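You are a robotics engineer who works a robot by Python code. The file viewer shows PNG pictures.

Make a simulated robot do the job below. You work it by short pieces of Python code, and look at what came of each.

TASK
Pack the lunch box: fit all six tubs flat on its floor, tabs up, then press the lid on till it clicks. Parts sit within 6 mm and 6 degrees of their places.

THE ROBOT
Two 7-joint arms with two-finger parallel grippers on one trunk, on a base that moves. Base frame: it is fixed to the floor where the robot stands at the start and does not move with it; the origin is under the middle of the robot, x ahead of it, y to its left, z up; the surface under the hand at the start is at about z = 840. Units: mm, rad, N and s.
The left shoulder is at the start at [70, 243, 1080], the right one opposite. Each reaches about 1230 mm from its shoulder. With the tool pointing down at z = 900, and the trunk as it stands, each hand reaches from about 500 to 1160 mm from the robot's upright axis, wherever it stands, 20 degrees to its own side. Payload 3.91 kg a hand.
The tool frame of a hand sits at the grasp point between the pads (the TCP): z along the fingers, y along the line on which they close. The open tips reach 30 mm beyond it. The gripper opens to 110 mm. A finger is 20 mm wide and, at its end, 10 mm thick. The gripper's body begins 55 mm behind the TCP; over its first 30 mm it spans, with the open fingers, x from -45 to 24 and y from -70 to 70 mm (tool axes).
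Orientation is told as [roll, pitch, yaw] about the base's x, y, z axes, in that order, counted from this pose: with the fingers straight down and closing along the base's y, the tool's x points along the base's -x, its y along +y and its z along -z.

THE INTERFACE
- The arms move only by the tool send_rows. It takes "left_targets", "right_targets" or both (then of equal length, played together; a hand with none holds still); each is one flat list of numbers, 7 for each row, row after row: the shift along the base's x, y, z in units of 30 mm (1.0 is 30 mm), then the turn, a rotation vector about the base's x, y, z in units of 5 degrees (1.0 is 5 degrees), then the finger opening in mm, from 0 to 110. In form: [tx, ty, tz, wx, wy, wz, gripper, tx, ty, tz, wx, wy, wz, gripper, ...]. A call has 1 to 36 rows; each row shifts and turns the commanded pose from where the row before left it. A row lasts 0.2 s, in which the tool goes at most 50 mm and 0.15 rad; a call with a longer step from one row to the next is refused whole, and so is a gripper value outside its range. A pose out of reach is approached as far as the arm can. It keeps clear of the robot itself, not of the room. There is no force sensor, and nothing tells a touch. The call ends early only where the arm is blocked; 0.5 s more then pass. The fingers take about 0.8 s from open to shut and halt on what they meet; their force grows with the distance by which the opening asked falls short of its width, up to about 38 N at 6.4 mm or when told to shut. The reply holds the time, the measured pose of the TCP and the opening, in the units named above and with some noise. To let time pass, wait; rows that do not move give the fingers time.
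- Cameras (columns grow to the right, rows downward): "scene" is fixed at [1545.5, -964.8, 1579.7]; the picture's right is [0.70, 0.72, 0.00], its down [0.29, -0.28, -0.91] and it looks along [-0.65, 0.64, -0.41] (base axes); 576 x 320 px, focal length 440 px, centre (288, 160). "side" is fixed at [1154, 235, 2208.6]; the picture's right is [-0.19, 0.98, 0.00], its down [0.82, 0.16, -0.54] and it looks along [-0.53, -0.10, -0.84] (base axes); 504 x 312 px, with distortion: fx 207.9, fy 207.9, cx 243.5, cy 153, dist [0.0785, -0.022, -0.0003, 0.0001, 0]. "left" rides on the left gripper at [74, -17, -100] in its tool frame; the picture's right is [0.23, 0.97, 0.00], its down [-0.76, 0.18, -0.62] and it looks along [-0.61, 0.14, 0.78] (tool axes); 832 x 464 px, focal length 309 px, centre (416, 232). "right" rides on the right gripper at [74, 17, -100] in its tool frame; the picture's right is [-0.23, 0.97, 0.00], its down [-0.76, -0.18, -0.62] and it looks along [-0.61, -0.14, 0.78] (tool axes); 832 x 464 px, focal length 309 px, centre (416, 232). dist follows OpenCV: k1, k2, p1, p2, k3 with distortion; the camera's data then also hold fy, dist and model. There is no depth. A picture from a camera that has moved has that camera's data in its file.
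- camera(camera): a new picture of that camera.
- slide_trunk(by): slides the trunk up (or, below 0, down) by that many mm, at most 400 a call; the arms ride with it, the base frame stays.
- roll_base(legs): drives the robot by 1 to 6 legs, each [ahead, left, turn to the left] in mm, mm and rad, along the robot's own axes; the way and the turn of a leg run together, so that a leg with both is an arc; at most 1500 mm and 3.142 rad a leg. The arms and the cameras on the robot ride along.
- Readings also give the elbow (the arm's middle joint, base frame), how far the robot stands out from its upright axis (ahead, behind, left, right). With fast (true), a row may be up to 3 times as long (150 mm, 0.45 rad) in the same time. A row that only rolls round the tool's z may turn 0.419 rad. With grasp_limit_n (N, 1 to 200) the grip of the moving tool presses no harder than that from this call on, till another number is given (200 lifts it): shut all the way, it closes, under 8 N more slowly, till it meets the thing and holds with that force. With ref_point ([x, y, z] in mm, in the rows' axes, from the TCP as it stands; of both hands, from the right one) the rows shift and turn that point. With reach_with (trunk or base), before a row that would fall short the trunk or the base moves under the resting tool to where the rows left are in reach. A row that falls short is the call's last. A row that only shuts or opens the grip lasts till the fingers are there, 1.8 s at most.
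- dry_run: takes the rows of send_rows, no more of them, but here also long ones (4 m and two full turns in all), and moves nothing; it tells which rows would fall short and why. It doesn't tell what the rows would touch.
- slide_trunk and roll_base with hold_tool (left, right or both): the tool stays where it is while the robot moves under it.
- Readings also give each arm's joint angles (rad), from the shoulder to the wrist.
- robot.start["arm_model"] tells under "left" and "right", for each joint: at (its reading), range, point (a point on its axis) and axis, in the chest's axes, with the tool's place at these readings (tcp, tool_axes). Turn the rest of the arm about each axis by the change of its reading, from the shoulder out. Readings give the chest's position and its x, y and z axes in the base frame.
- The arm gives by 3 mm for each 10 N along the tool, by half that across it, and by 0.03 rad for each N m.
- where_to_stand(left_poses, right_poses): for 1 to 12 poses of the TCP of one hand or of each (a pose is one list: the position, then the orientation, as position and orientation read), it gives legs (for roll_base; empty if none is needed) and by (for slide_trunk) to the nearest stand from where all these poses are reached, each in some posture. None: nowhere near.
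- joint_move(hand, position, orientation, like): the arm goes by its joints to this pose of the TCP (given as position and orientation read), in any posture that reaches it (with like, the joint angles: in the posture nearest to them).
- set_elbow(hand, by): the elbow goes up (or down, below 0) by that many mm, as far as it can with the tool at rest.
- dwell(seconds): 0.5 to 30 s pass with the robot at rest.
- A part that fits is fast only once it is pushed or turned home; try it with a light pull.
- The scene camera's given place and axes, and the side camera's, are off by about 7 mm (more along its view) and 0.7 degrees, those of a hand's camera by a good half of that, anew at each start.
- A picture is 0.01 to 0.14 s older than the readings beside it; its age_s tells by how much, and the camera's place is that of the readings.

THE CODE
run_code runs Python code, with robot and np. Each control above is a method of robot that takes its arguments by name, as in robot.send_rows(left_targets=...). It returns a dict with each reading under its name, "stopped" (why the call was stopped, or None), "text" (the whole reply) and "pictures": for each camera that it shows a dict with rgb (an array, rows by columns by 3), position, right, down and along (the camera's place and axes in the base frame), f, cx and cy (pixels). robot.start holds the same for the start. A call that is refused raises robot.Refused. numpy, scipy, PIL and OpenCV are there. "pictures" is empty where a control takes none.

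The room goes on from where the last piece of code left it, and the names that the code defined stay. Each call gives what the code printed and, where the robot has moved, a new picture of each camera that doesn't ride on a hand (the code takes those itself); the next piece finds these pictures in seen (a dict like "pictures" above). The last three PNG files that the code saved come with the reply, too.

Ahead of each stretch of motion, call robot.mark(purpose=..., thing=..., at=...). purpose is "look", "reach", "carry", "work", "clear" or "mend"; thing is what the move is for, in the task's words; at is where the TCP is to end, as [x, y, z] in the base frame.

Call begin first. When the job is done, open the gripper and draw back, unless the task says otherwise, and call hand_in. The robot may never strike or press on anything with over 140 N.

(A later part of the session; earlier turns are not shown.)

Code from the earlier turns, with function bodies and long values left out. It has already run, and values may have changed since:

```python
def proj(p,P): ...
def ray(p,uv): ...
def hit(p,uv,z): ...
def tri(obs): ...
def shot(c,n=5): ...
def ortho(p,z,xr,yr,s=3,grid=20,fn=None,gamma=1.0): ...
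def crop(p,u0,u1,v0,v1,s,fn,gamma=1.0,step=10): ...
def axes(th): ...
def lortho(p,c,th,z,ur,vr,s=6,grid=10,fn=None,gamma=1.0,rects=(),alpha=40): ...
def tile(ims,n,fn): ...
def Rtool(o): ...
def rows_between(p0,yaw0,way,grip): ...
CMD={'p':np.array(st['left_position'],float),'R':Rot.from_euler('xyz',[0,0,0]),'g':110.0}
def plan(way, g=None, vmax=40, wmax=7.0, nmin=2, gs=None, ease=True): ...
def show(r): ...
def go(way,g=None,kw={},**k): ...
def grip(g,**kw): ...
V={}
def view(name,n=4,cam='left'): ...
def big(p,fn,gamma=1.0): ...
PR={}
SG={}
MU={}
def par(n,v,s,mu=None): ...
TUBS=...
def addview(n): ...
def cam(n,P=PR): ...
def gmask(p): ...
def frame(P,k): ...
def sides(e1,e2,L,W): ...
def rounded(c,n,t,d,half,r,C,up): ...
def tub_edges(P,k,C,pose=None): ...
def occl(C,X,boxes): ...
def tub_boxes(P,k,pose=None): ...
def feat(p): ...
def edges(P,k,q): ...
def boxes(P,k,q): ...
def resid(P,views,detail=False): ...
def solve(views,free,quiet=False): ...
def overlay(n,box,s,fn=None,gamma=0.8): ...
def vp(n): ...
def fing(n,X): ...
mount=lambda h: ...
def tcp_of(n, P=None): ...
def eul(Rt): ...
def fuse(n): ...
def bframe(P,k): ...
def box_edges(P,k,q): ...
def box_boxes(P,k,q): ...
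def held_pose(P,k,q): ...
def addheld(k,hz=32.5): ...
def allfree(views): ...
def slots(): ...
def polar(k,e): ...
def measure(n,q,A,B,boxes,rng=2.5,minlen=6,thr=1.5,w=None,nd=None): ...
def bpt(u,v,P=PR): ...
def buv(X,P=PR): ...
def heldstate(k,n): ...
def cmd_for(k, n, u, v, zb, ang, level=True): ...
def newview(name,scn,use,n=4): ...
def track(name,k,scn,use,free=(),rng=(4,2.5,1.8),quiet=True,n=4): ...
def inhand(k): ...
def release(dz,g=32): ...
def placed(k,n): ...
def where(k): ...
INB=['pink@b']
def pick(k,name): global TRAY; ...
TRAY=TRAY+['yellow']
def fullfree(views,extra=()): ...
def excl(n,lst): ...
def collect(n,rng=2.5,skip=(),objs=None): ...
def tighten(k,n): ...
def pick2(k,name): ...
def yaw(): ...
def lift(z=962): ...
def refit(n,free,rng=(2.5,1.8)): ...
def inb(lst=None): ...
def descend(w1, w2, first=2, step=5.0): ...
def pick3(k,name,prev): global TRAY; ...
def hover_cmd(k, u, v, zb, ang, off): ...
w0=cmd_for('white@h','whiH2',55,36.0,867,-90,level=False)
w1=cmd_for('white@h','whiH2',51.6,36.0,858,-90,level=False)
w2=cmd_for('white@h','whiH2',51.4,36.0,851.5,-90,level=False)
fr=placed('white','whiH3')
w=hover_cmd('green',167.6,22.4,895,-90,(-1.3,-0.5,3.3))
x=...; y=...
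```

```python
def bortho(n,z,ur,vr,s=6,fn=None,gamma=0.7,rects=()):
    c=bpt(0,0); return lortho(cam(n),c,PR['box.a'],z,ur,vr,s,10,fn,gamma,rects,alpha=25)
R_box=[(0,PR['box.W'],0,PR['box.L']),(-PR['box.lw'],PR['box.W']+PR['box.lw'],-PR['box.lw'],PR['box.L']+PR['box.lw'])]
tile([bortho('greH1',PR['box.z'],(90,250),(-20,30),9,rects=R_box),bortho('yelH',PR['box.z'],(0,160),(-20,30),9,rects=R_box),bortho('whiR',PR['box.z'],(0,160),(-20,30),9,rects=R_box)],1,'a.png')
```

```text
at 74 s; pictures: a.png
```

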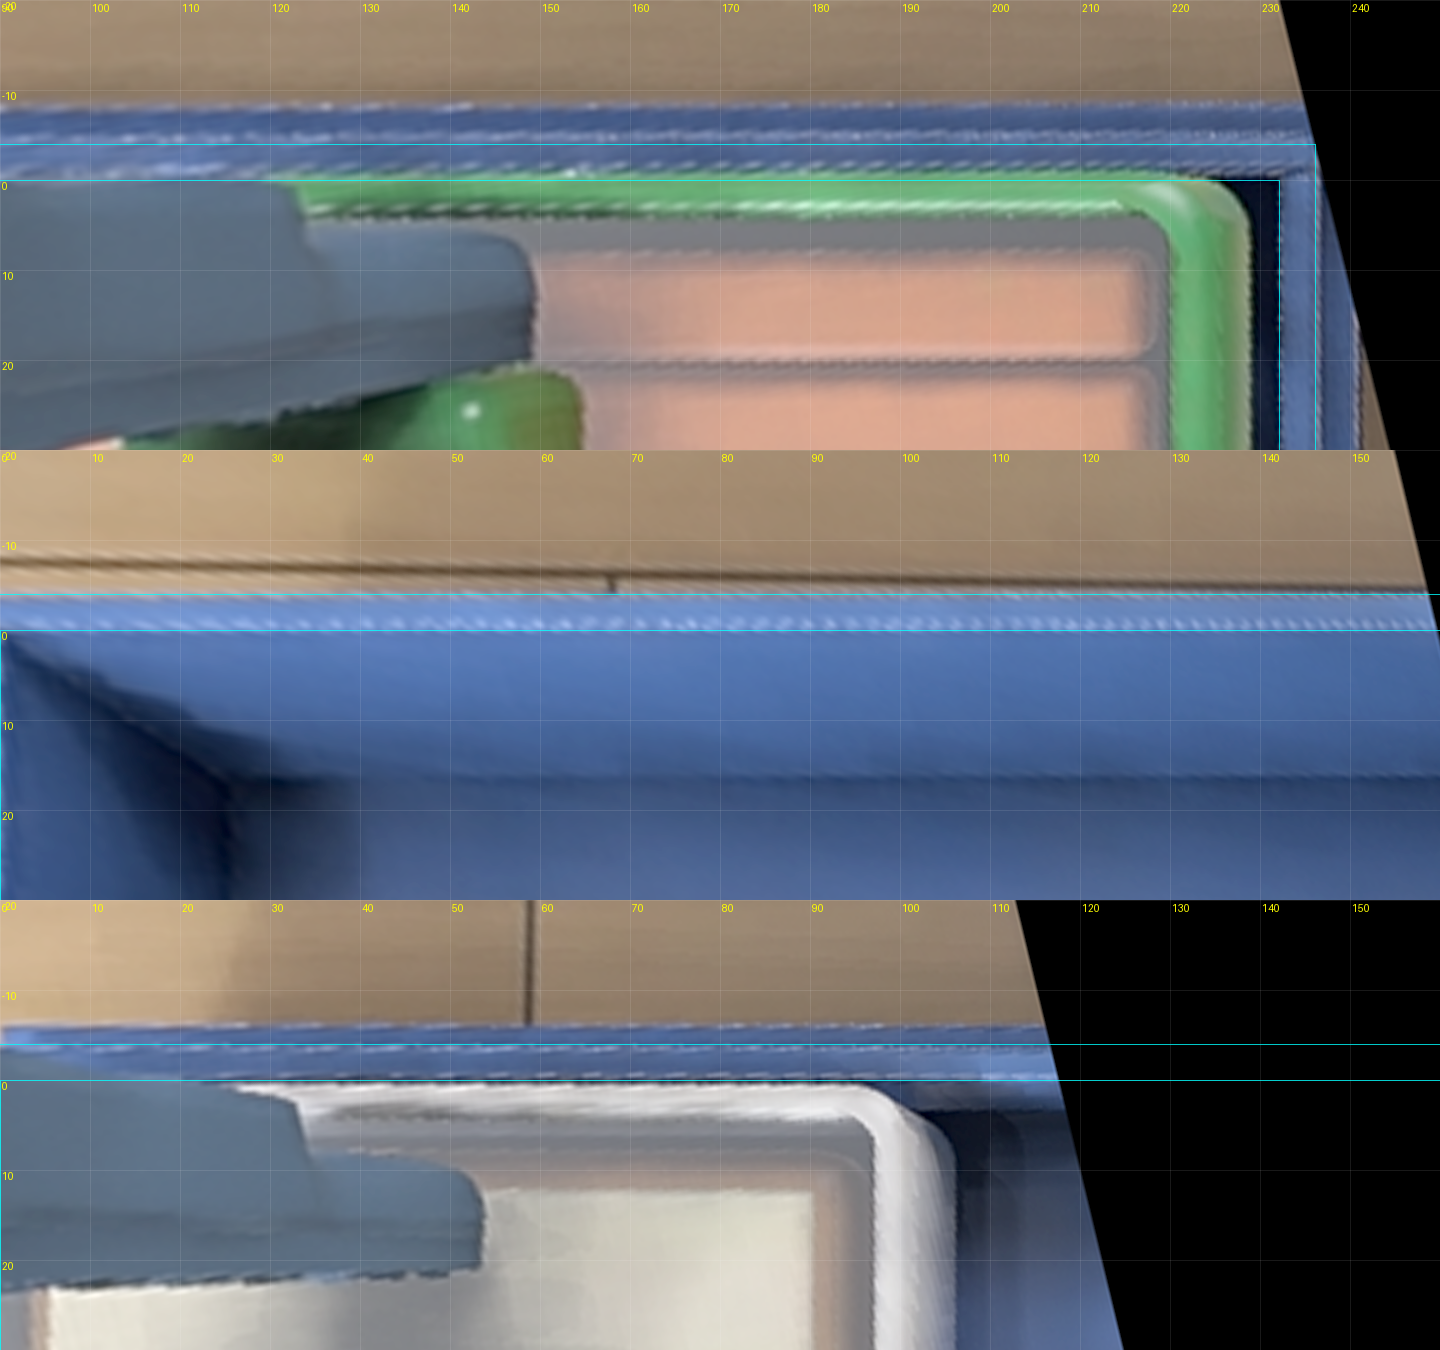

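```python
w1=cmd_for('green@h','greH1',167.5,22.3,891,-89.8,level=False)
w2=cmd_for('green@h','greH1',167.5,22.3,872,-89.8,level=False)
r=descend(w1,w2,first=1)
track('greH2','green@h',TRAY+INB+['green@h','box'],INB+['green@h','box'],free=inhand('green@h'),rng=(5,3,1.8))
overlay('greH2',(280,780,0,320),3,'a.png')
```

```text
green@h greH1 bottom centre uv [166.81  21.52] z 895.1 top z 930.0 ang -89.61 lean(u,v) deg [-0.2  -0.02] u 103.4 230.3 v -0.3 43.3
green@h greH1 bottom centre uv [166.81  21.52] z 895.1 top z 930.0 ang -89.61 lean(u,v) deg [-0.2  -0.02] u 103.4 230.3 v -0.3 43.3
t 75.1 pos [808.0, -15.5, 939.6] ori [ 6.000e-02  2.300e-01 -7.832e+01] gap 11.0 stop None | cmd [810.  -13.2 936. ] [  0.     0.   -78.17] | q [1.524, 0.421, -1.393, 1.618, 1.524, -1.728, -0.178] elb [577.5, 428.9, 1061.5] chest [11.5, -1.4, 1075.8]
greH2 mount [ 74.08 -17.45 -99.42] [-0.6096  0.1426  0.7798]
fit n 90 med 0.21 rms 0.38 dv [-0.81, 1.07, 1.05, 0.05, 0.11, 0.2] {'green@h.hx': -0.43, 'green@h.hy': 0.37, 'green@h.hz': 32.47, 'green@h.rx': -0.0, 'green@h.ry': -0.06, 'green@h.rz': -0.13}
tcp [807.  -14.6 940.5] minus cmd [-3.  -1.4  4.5] [-4.000e-02  2.200e-01 -7.812e+01]
green@h greH2 bottom centre uv [168.2   21.49] z 873.1 top z 908.0 ang -90.08 lean(u,v) deg [-0.15  0.04] u 104.9 231.5 v 0.1 42.9
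at 75 s; pictures: scene, side, a.png
```

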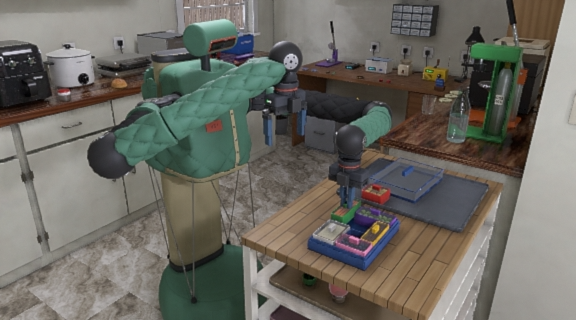

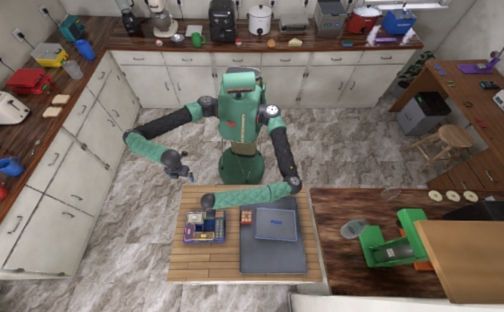

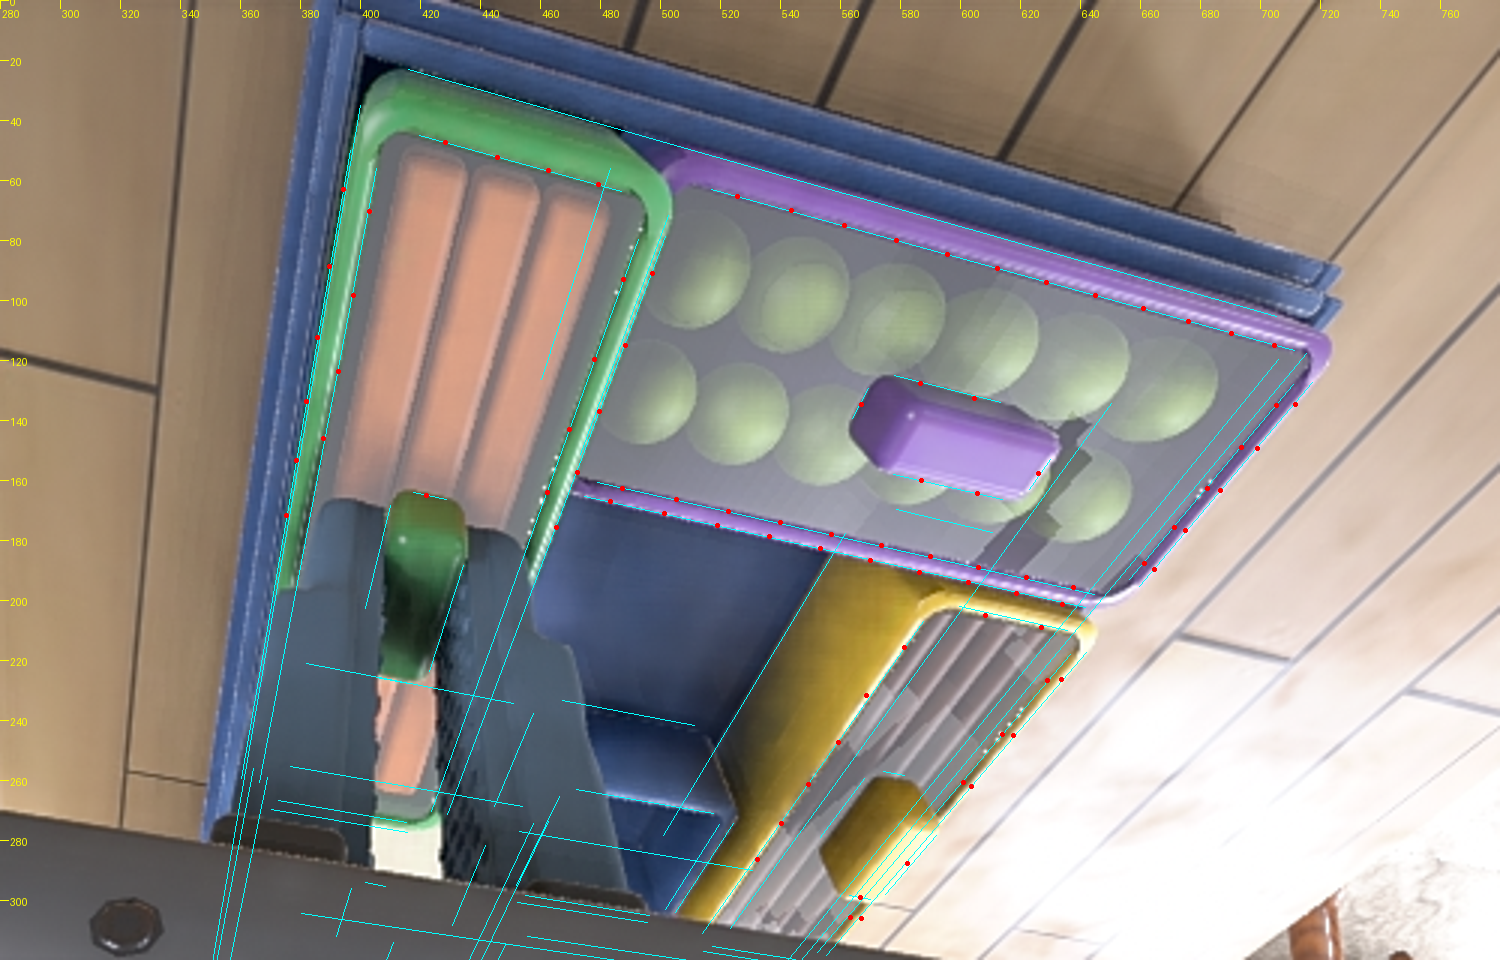

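```python
w2=cmd_for('green@h','greH2',167.8,21.2,852.0,-89.9,level=False)
r=go([w2],vmax=8)
track('greH3','green@h',TRAY+INB+['green@h','box'],INB+['green@h','box'],free=inhand('green@h'),rng=(5,3,1.8))
overlay('greH3',(280,780,0,320),3,'a.png')
```

```text
green@h greH2 bottom centre uv [168.2   21.49] z 873.1 top z 908.0 ang -90.08 lean(u,v) deg [-0.15  0.04] u 104.9 231.5 v 0.1 42.9
t 76.3 pos [809.0, -15.5, 918.8] ori [ 6.000e-02  1.100e-01 -7.792e+01] gap 11.0 stop None | cmd [809.8 -13.7 914.8] [  0.     0.   -77.99] | q [1.503, 0.421, -1.401, 1.618, 1.504, -1.712, -0.173] elb [577.8, 432.3, 1048.2] chest [10.8, -3.1, 1077.3]
greH3 mount [  73.62  -18.04 -101.47] [-0.6077  0.1409  0.7815]
fit n 99 med 0.26 rms 0.41 dv [-1.24, 0.52, 1.99, -0.1, 0.18, 0.31] {'green@h.hx': -0.54, 'green@h.hy': 0.3, 'green@h.hz': 31.94, 'green@h.rx': -0.01, 'green@h.ry': -0.05, 'green@h.rz': -0.02}
tcp [807.2 -15.3 921.5] minus cmd [-2.6 -1.6  6.7] [-1.600e-01  5.000e-02 -7.767e+01]
green@h greH3 bottom centre uv [167.14  21.32] z 854.7 top z 889.6 ang -89.74 lean(u,v) deg [0.   0.15] u 103.7 230.6 v -0.3 43.0
at 76 s; pictures: scene, side, a.png
```

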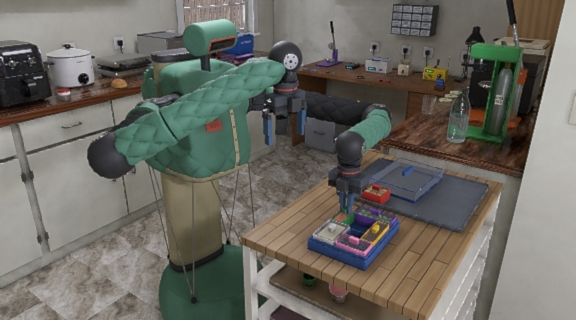

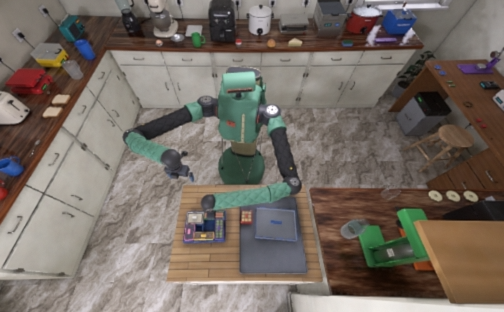

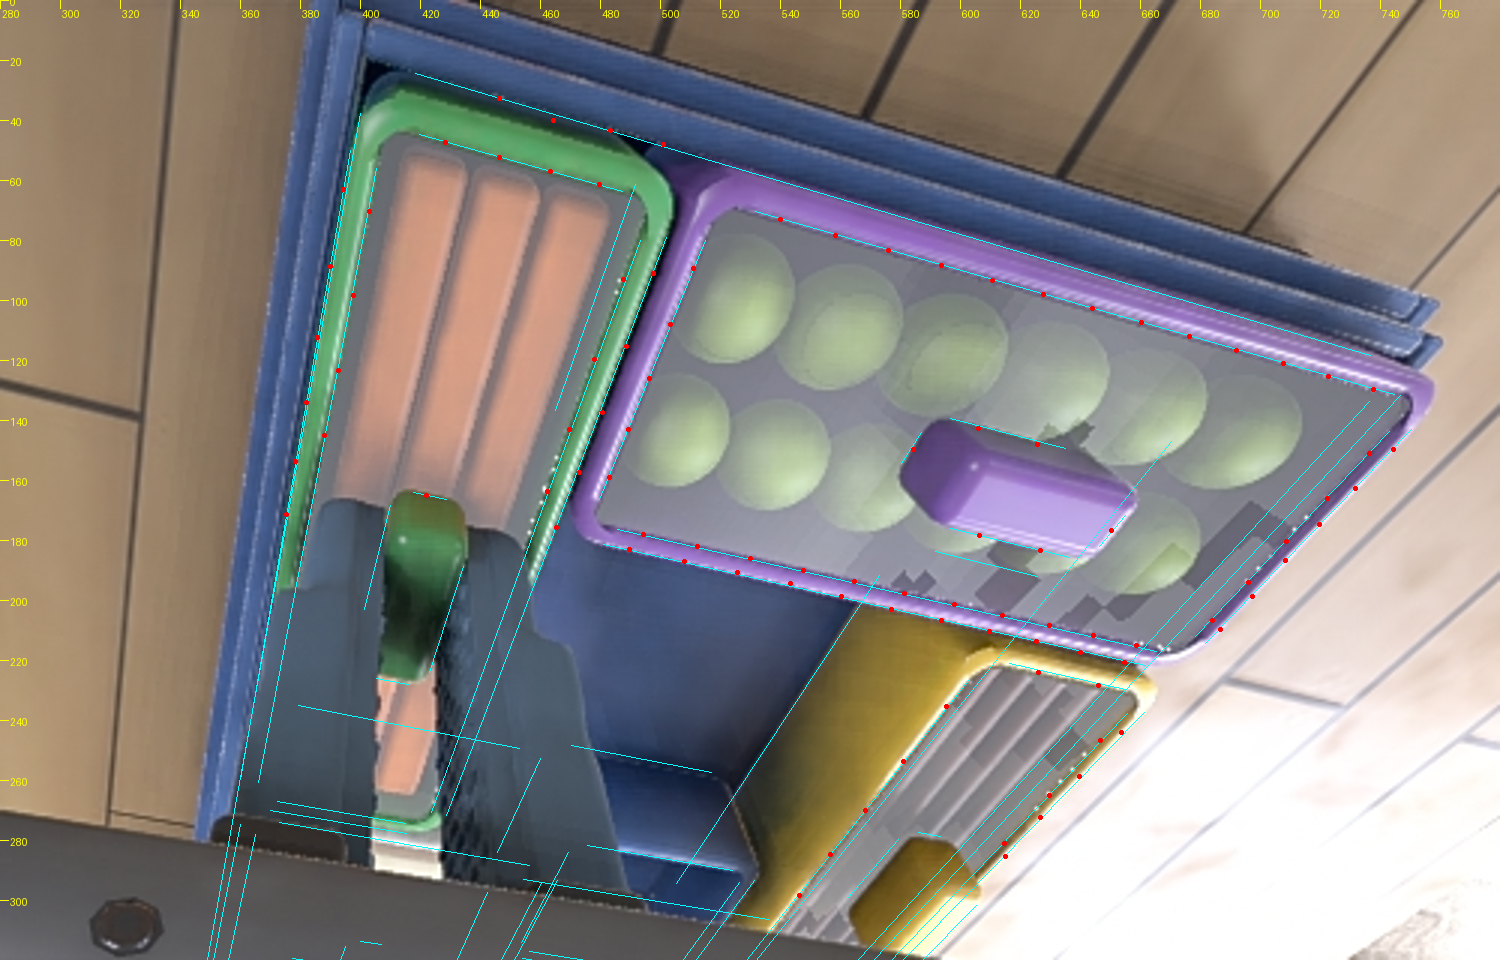

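```python
robot.mark(purpose='clear',thing='green tub',at=[808,-15,970])
fr=placed('green','greH3')
grip(32)
INB.append('green@b')
PR['purple.L']=MU['purple.L']=118.5;PR['purple.W']=MU['purple.W']=54.9;PR['purple@b.z']=MU['purple@b.z']=887.5
track('greR',None,TRAY+INB+['box'],INB+['box'],free=fr+inb(['purple@b'])); where('green');where('purple')
overlay('greR',(280,780,0,320),3,'a.png')
robot.mark(purpose='reach',thing='red tub',at=[776.5,188,914])
x,y,z=CMD['p']
r=go([[x,y+2,955,-77],[x-6,y+45,968,-62],[780,165,962,3],[777.5,188.5,940,8.9],[777.8,189,911.3,8.9]],g=32)
for a in 'xyaLW': MU['red.'+a]=PR['red.'+a]
SG['red.L']=0.3;SG['red.W']=0.3
track('red1',None,TRAY,['red'],free=['red.'+a for a in 'xyaLW'],rng=(6,4,2.5,1.8))
overlay('red1',(280,600,0,300),4,'b.png')
```

```text
t 76.8 pos [809.4, -15.5, 918.8] ori [-6.000e-02  1.100e-01 -7.792e+01] gap 32.1 stop None | cmd [809.8 -13.7 914.8] [  0.     0.   -77.99] | q [1.503, 0.419, -1.4, 1.616, 1.506, -1.712, -0.173] elb [579.2, 428.0, 1048.5] chest [10.8, -3.1, 1077.1]
greR mount [  73.6   -18.14 -101.43] [-0.6078  0.1417  0.7813]
fit n 110 med 0.24 rms 0.46 dv [-0.67, 1.76, 2.11, -0.13, 0.23, 0.05] {'green@b.x': 807.64, 'green@b.y': -14.81, 'green@b.z': 888.99, 'green@b.a': -77.72, 'purple@b.x': 880.96, 'purple@b.y': 39.08, 'purple@b.a': 11.87}
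tcp [808.2 -14.1 921.6] minus cmd [-1.6 -0.4  6.8] [-3.000e-01  3.000e-02 -7.793e+01]
green@b uv [168.   21.8] top 889.0 ang -89.81 u 104.7 231.4 v 0.2 43.3
purple@b uv [205.4 104.7] top 887.5 ang -0.22 u 177.7 233.1 v 45.4 164.1
t 81.1 pos [776.1, 188.7, 913.2] ori [ 0.17 -0.11  8.82] gap 32.1 stop None | cmd [777.8 189.  911.3] [0.  0.  8.9] | q [1.47, 0.775, -1.377, 1.822, 1.52, -1.703, 1.189] elb [479.1, 594.9, 1050.0] chest [10.7, 0.6, 1080.9]
red1 mount [  73.15  -16.54 -101.9 ] [-0.6051  0.1412  0.7834]
fit n 35 med 0.18 rms 0.34 dv [-0.0, -0.0, -0.43, -0.01, 0.1, 0.0] {'red.x': 777.01, 'red.y': 187.9, 'red.a': 9.01, 'red.L': 76.44, 'red.W': 70.5}
tcp [776.4 188.9 913.6] minus cmd [-1.4 -0.1  2.3] [0.17 0.08 8.76]
at 81 s; pictures: scene, side, a.png, b.png
```

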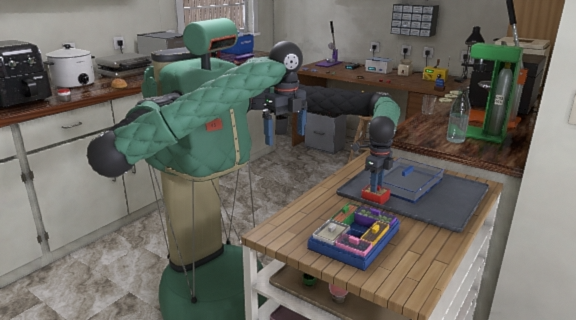

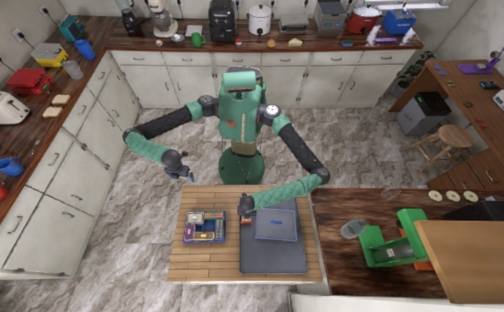

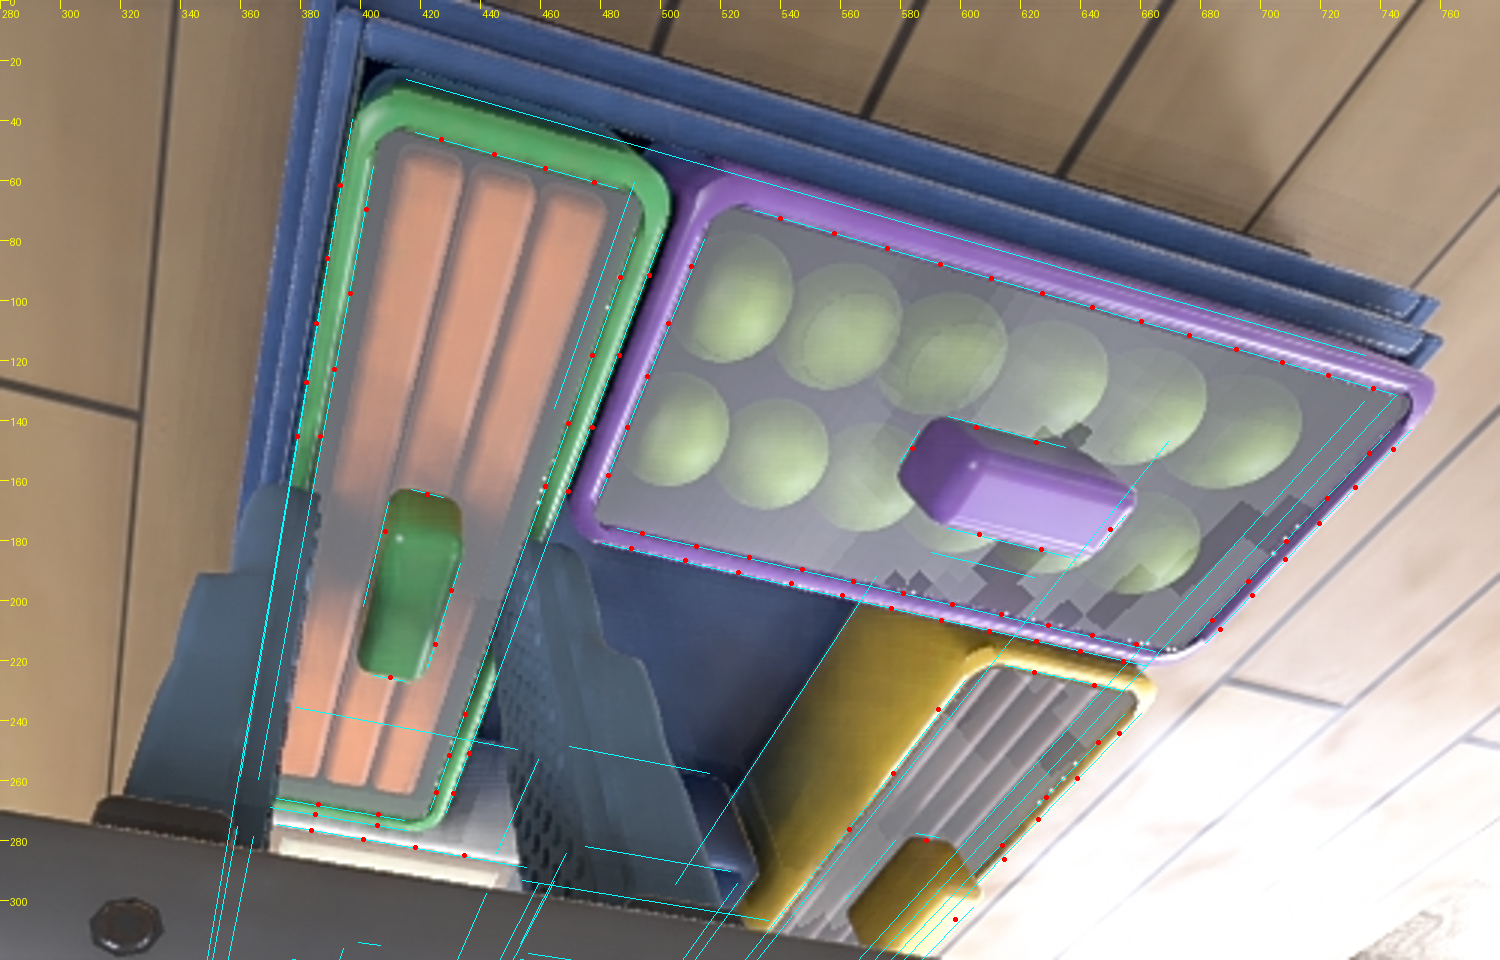

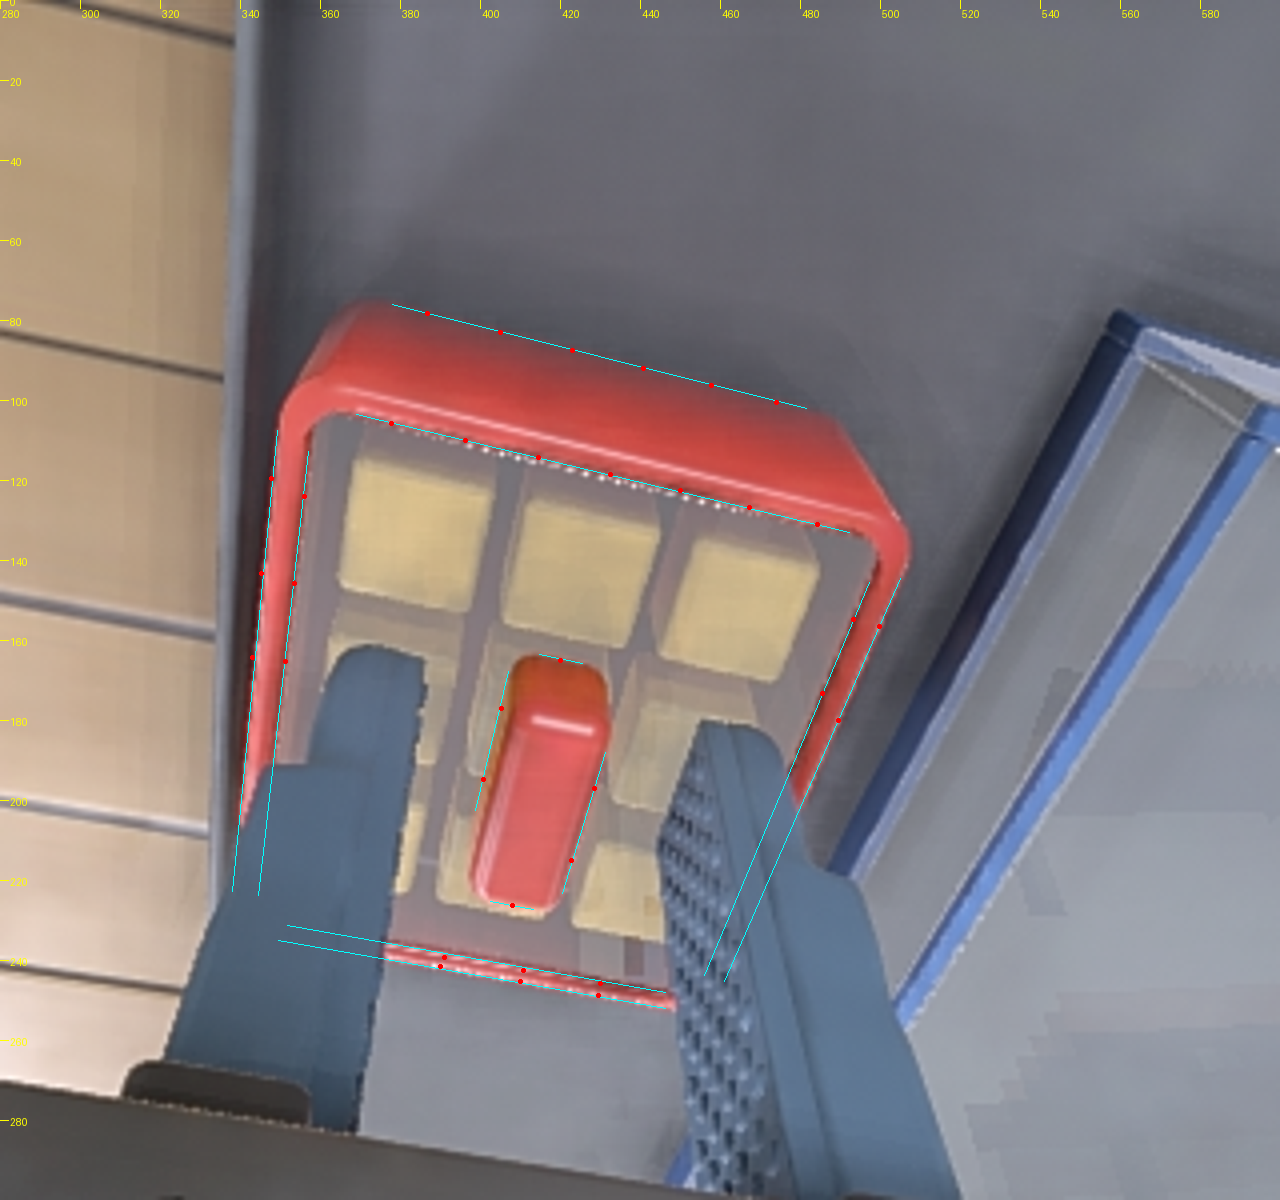

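```python
pick3('red','red2','red1')
w=hover_cmd('red',140.6,83.2,896,0,(-2.6,-1.3,3.0)); print(np.round(w,2))
robot.mark(purpose='carry',thing='red tub',at=[w[0],w[1],921])
if lift():
    x,y,z=CMD['p']
    r=go([[x+8,y-35,992,9.5],[w[0]-6,w[1]+16,986,w[3]],w],vmax=35)
    track('redH1','red@h',TRAY+INB+['red@h','box'],INB+['red@h','box'],free=inhand('red@h')+inb(['purple@b','green@b','yellow@b']),rng=(6,4,2.5,1.8))
    for k in ['purple','green','yellow']: where(k)
    overlay('redH1',(150,680,0,300),3,'a.png')
```

```text
before grip [-0.54 -1.17 32.5 ]
t 81.9 pos [775.7, 188.7, 913.4] ori [ 0.06 -0.11  8.82] gap 11.3 stop None | cmd [777.8 189.  911.3] [0.  0.  8.9] | q [1.47, 0.777, -1.377, 1.822, 1.522, -1.703, 1.189] elb [479.1, 594.9, 1050.0] chest [10.7, 0.7, 1080.7]
red2 mount [  73.03  -16.66 -101.86] [-0.6048  0.1421  0.7836]
{'red@h.hx': -0.67, 'red@h.hy': -0.01, 'red@h.hz': 32.44, 'red@h.rx': 0.03, 'red@h.ry': -0.19, 'red@h.rz': -0.08}
[875.42 -27.61 960.29  12.01]
t 83.8 pos [777.7, 187.6, 965.7] ori [ 0.17 -0.06  8.82] gap 11.3 stop None | cmd [777.8 189.  962. ] [0.  0.  8.9] | q [1.515, 0.763, -1.339, 1.806, 1.567, -1.766, 1.192] elb [485.4, 592.6, 1062.7] chest [11.1, 0.7, 1080.7]
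t 86.8 pos [874.3, -29.4, 961.2] ori [ 0.06 -0.06 12.2 ] gap 11.3 stop None | cmd [875.4 -27.6 960.3] [ 0.    0.   12.01] | q [1.545, 0.335, -1.374, 1.412, 1.506, -1.745, 1.281] elb [593.2, 384.5, 1073.0] chest [12.2, -1.8, 1080.1]
redH1 mount [  73.44  -15.91 -102.79] [-0.6062  0.1386  0.7831]
fit n 190 med 0.22 rms 0.45 dv [-0.05, -0.31, 1.28, -0.11, 0.09, 0.06] {'red@h.hx': -0.4, 'red@h.hy': 0.0, 'red@h.hz': 32.81, 'red@h.rx': 0.05, 'red@h.ry': 0.14, 'red@h.rz': -0.19, 'purple@b.x': 880.67, 'purple@b.y': 39.35, 'purple@b.a': 11.92, 'green@b.x': 807.67, 'green@b.y': -15.5, 'green@b.a': -77.94, 'yellow@b.x': 938.42, 'yellow@b.y': -40.09, 'yellow@b.a': -78.23}
tcp [874.4 -29.4 963.8] minus cmd [-1.  -1.8  3.5] [-0.12  0.11 12.19]
red@h redH1 bottom centre uv [139.65  84.14] z 896.1 top z 931.0 ang 0.29 lean(u,v) deg [0.17 0.25] u 104.2 175.1 v 45.7 122.5
purple@b uv [205.7 104.5] top 887.5 ang -0.17 u 178.1 233.3 v 45.2 163.8
green@b uv [167.4  21.6] top 889.0 ang -90.03 u 104.0 230.7 v 0.3 43.0
yellow@b uv [115.9 144.3] top 887.7 ang -90.32 u 56.3 175.6 v 123.8 164.9
at 87 s; pictures: scene, side, a.png
```

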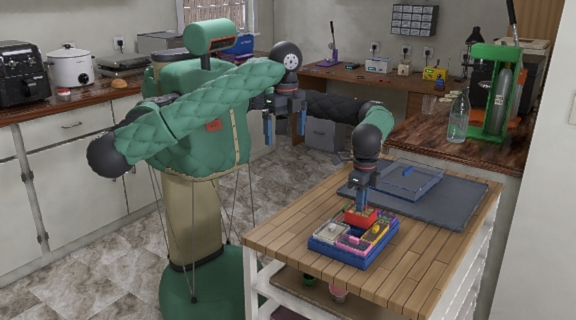

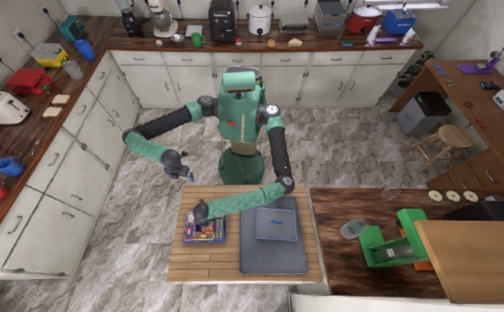

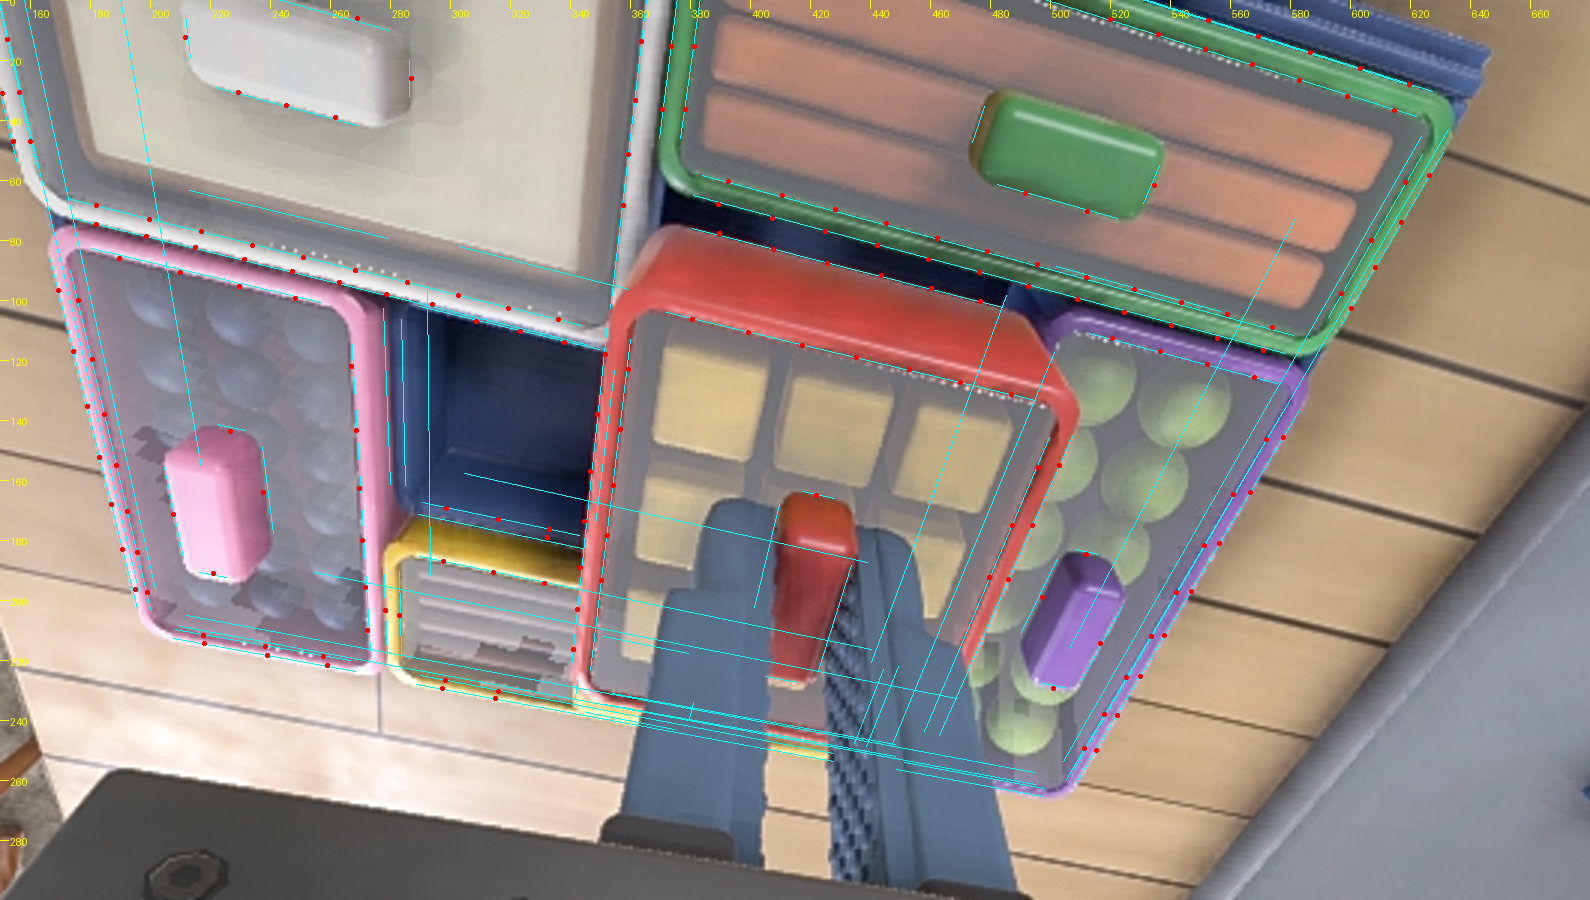

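```python
w1=cmd_for('red@h','redH1',140.8,83.4,892,-0.1,level=False)
w2=cmd_for('red@h','redH1',140.8,83.4,874,-0.1,level=False)
r=descend(w1,w2,first=1)
track('redH2','red@h',TRAY+INB+['red@h','box'],INB+['red@h','box'],free=inhand('red@h'),rng=(5,3,1.8))
overlay('redH2',(150,680,0,300),3,'a.png')
```

```text
red@h redH1 bottom centre uv [139.65  84.14] z 896.1 top z 931.0 ang 0.29 lean(u,v) deg [0.17 0.25] u 104.2 175.1 v 45.7 122.5
red@h redH1 bottom centre uv [139.65  84.14] z 896.1 top z 931.0 ang 0.29 lean(u,v) deg [0.17 0.25] u 104.2 175.1 v 45.7 122.5
t 88.4 pos [870.5, -28.5, 939.9] ori [-0.06  0.06 11.75] gap 11.3 stop None | cmd [874.4 -26.6 938.2] [ 0.    0.   11.62] | q [1.517, 0.342, -1.388, 1.426, 1.489, -1.719, 1.276] elb [587.1, 391.3, 1065.0] chest [11.6, -1.3, 1086.3]
redH2 mount [  71.25  -17.59 -102.61] [-0.6073  0.1408  0.782 ]
fit n 217 med 0.21 rms 0.54 dv [0.72, 0.39, 1.59, -0.05, 0.2, 0.04] {'red@h.hx': -0.33, 'red@h.hy': 0.17, 'red@h.hz': 33.03, 'red@h.rx': 0.07, 'red@h.ry': 0.09, 'red@h.rz': -0.19}
tcp [872.6 -28.2 942.8] minus cmd [-1.8 -1.6  4.6] [-0.08  0.28 11.71]
red@h redH2 bottom centre uv [141.35  82.45] z 874.9 top z 909.7 ang -0.18 lean(u,v) deg [0.15 0.38] u 106.0 176.7 v 44.1 120.8
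at 88 s; pictures: scene, side, a.png
```

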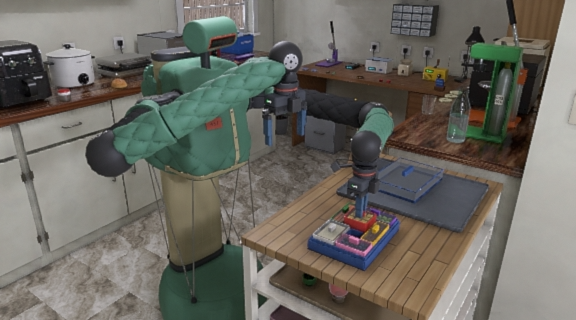

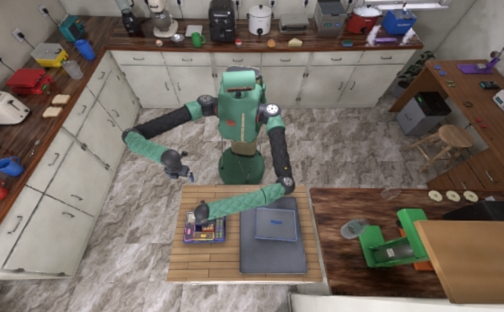

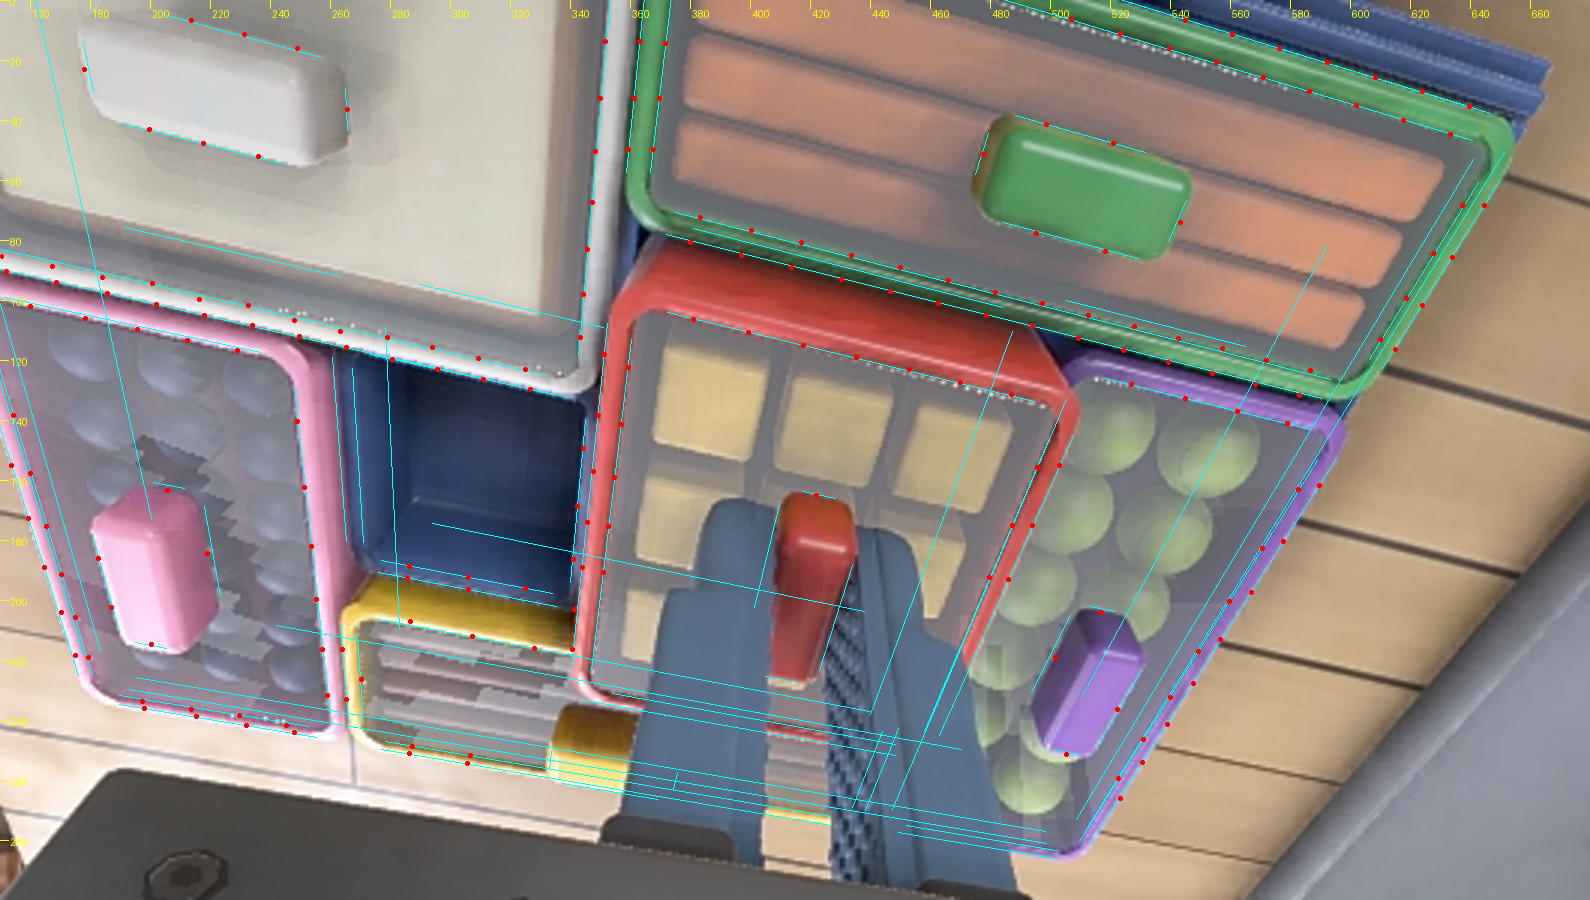

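```python
w2=cmd_for('red@h','redH2',140.8,83.3,852.3,-0.1,level=False)
r=go([w2],vmax=8)
track('redH3','red@h',TRAY+INB+['red@h','box'],INB+['red@h','box'],free=inhand('red@h'),rng=(5,3,1.8))
big(V['redH3'],'a.png',0.85)
```

```text
red@h redH2 bottom centre uv [141.35  82.45] z 874.9 top z 909.7 ang -0.18 lean(u,v) deg [0.15 0.38] u 106.0 176.7 v 44.1 120.8
t 89.4 pos [873.6, -28.9, 919.2] ori [-0.06  0.06 11.63] gap 11.3 stop None | cmd [875.4 -27.  915.6] [ 0.    0.   11.71] | q [1.496, 0.342, -1.395, 1.426, 1.468, -1.703, 1.272] elb [592.0, 389.8, 1054.4] chest [11.4, -1.2, 1086.4]
redH3 mount [  73.23  -16.6  -101.11] [-0.6078  0.1415  0.7814]
fit n 229 med 0.33 rms 0.57 dv [-1.12, 0.2, 2.08, 0.01, 0.2, 0.07] {'red@h.hx': -0.3, 'red@h.hy': 0.21, 'red@h.hz': 32.79, 'red@h.rx': 0.1, 'red@h.ry': -0.02, 'red@h.rz': 0.01}
tcp [872.9 -28.5 921.8] minus cmd [-2.5 -1.5  6.3] [-0.04  0.24 11.68]
red@h redH3 bottom centre uv [141.11  82.7 ] z 854.2 top z 889.1 ang -0.41 lean(u,v) deg [0.14 0.22] u 105.6 176.6 v 44.2 121.2
at 89 s; pictures: scene, side, a.png
```

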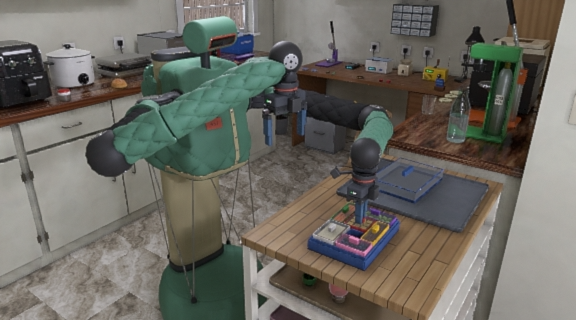

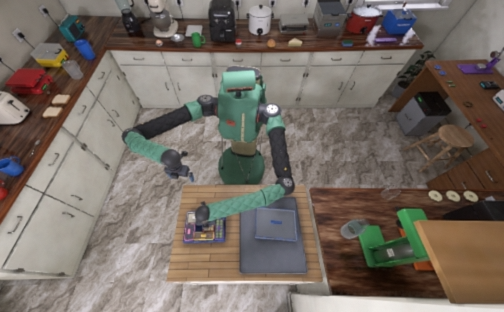

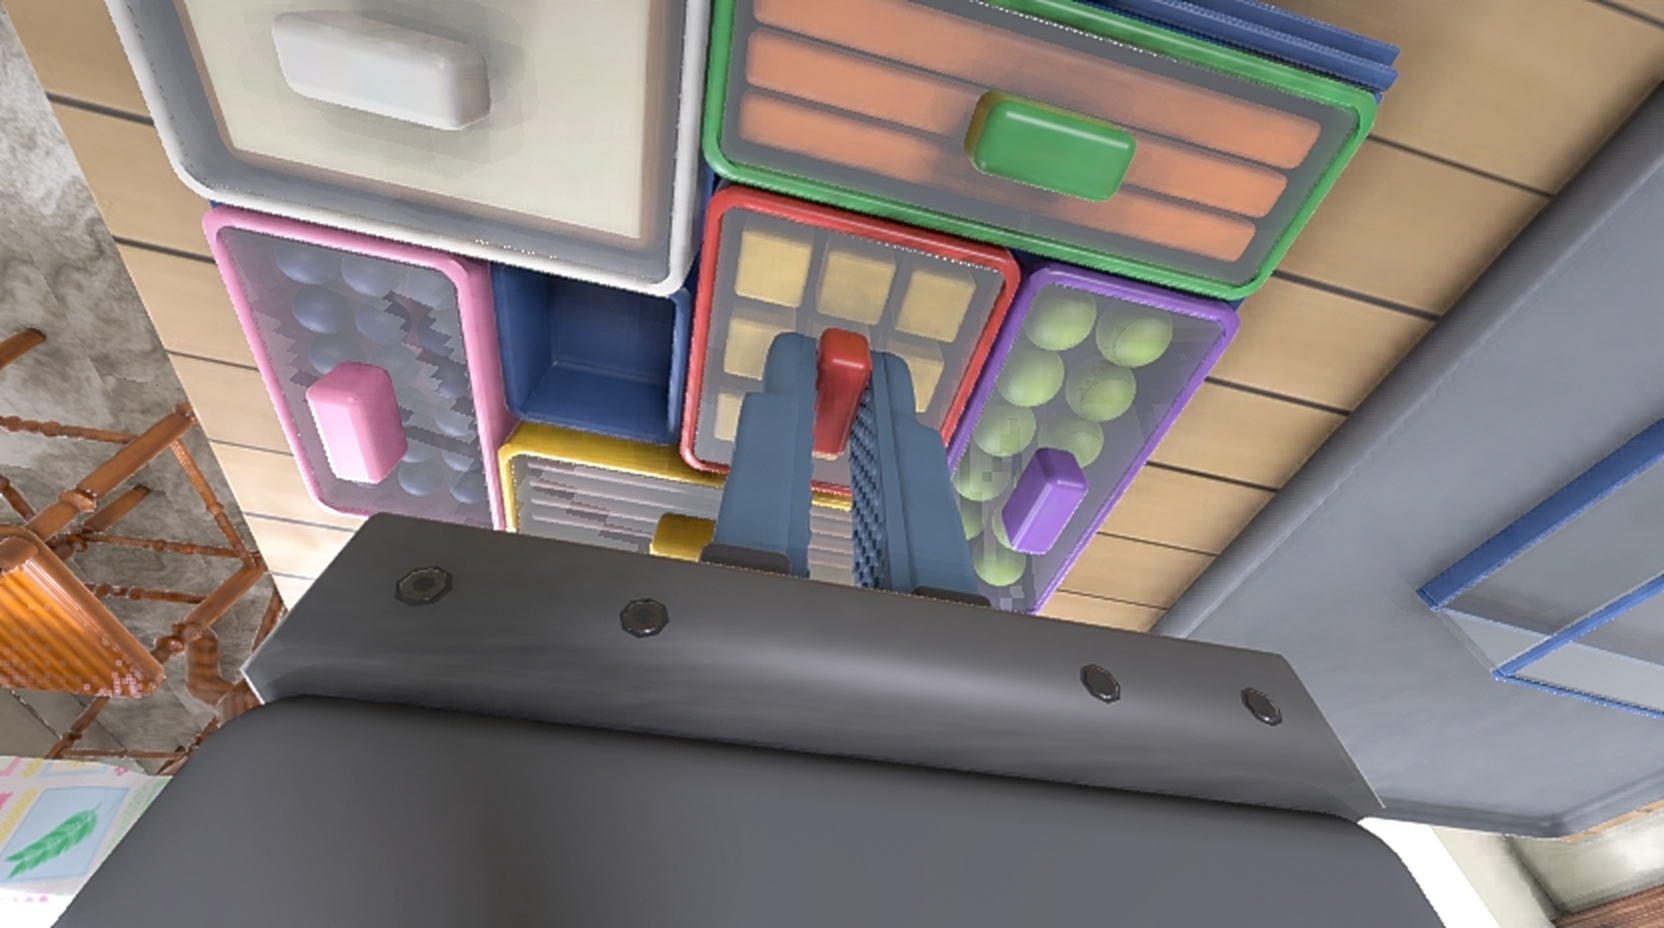

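```python
robot.mark(purpose='clear',thing='red tub',at=[873,-28,970])
fr=placed('red','redH3')
release(1.0)
INB.append('red@b')
track('redR',None,TRAY+INB+['box'],INB+['box'],free=fr)
vs=['redH1','redH2','redR','greR','whiR']
frz=inb()+[k+'.z' for k in INB]
for k in INB: SG[k+'.z']=3;MU[k+'.z']=887.5
for g in (2,):
    for n in vs: collect(n,g)
    solve(vs,frz+sum([vp(n) for n in vs],[]),quiet=True)
for k in TUBS: where(k)
tile([crop(V['gre1'],540,832,0,200,5,None,0.8),crop(V['red1'],480,772,60,260,5,None,0.8)],1,'a.png')
tile([crop(V['box1'],600,832,0,250,3,None,0.8),crop(V['yel3'],460,800,0,250,3,None,0.8)],2,'b.png')
```

```text
t 90.0 pos [873.9, -28.9, 918.9] ori [ 0.06  0.17 11.63] gap 32.0 stop None | cmd [875.4 -27.  916.6] [ 0.    0.   11.71] | q [1.496, 0.34, -1.395, 1.422, 1.47, -1.705, 1.271] elb [590.9, 389.7, 1056.0] chest [11.1, -1.2, 1086.3]
redR mount [  73.28  -16.63 -101.2 ] [-0.608   0.1411  0.7813]
fit n 223 med 0.36 rms 0.6 dv [-1.31, 0.18, 2.07, 0.01, 0.16, 0.04] {'red@b.x': 873.03, 'red@b.y': -28.2, 'red@b.z': 888.78, 'red@b.a': 11.68}
tcp [873.  -28.6 921.6] minus cmd [-2.4 -1.6  5. ] [ 0.06  0.31 11.65]
pink@b uv [ 27.8 119.7] top 886.3 ang 0.4 u -0.0 55.7 v 74.2 165.2
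yellow@b uv [115.8 144.2] top 887.2 ang -90.06 u 56.2 175.3 v 123.9 164.5
red@b uv [141.2  83.1] top 888.2 ang -0.35 u 105.7 176.7 v 44.6 121.5
green@b uv [167.3  21.9] top 888.2 ang -89.89 u 104.0 230.7 v 0.4 43.3
white@b uv [51.  37.2] top 887.4 ang -90.09 u -0.6 102.6 v 1.6 72.8
purple@b uv [205.2 104.5] top 887.6 ang -0.17 u 177.6 232.8 v 45.2 163.8
at 90 s; pictures: scene, side, a.png
```

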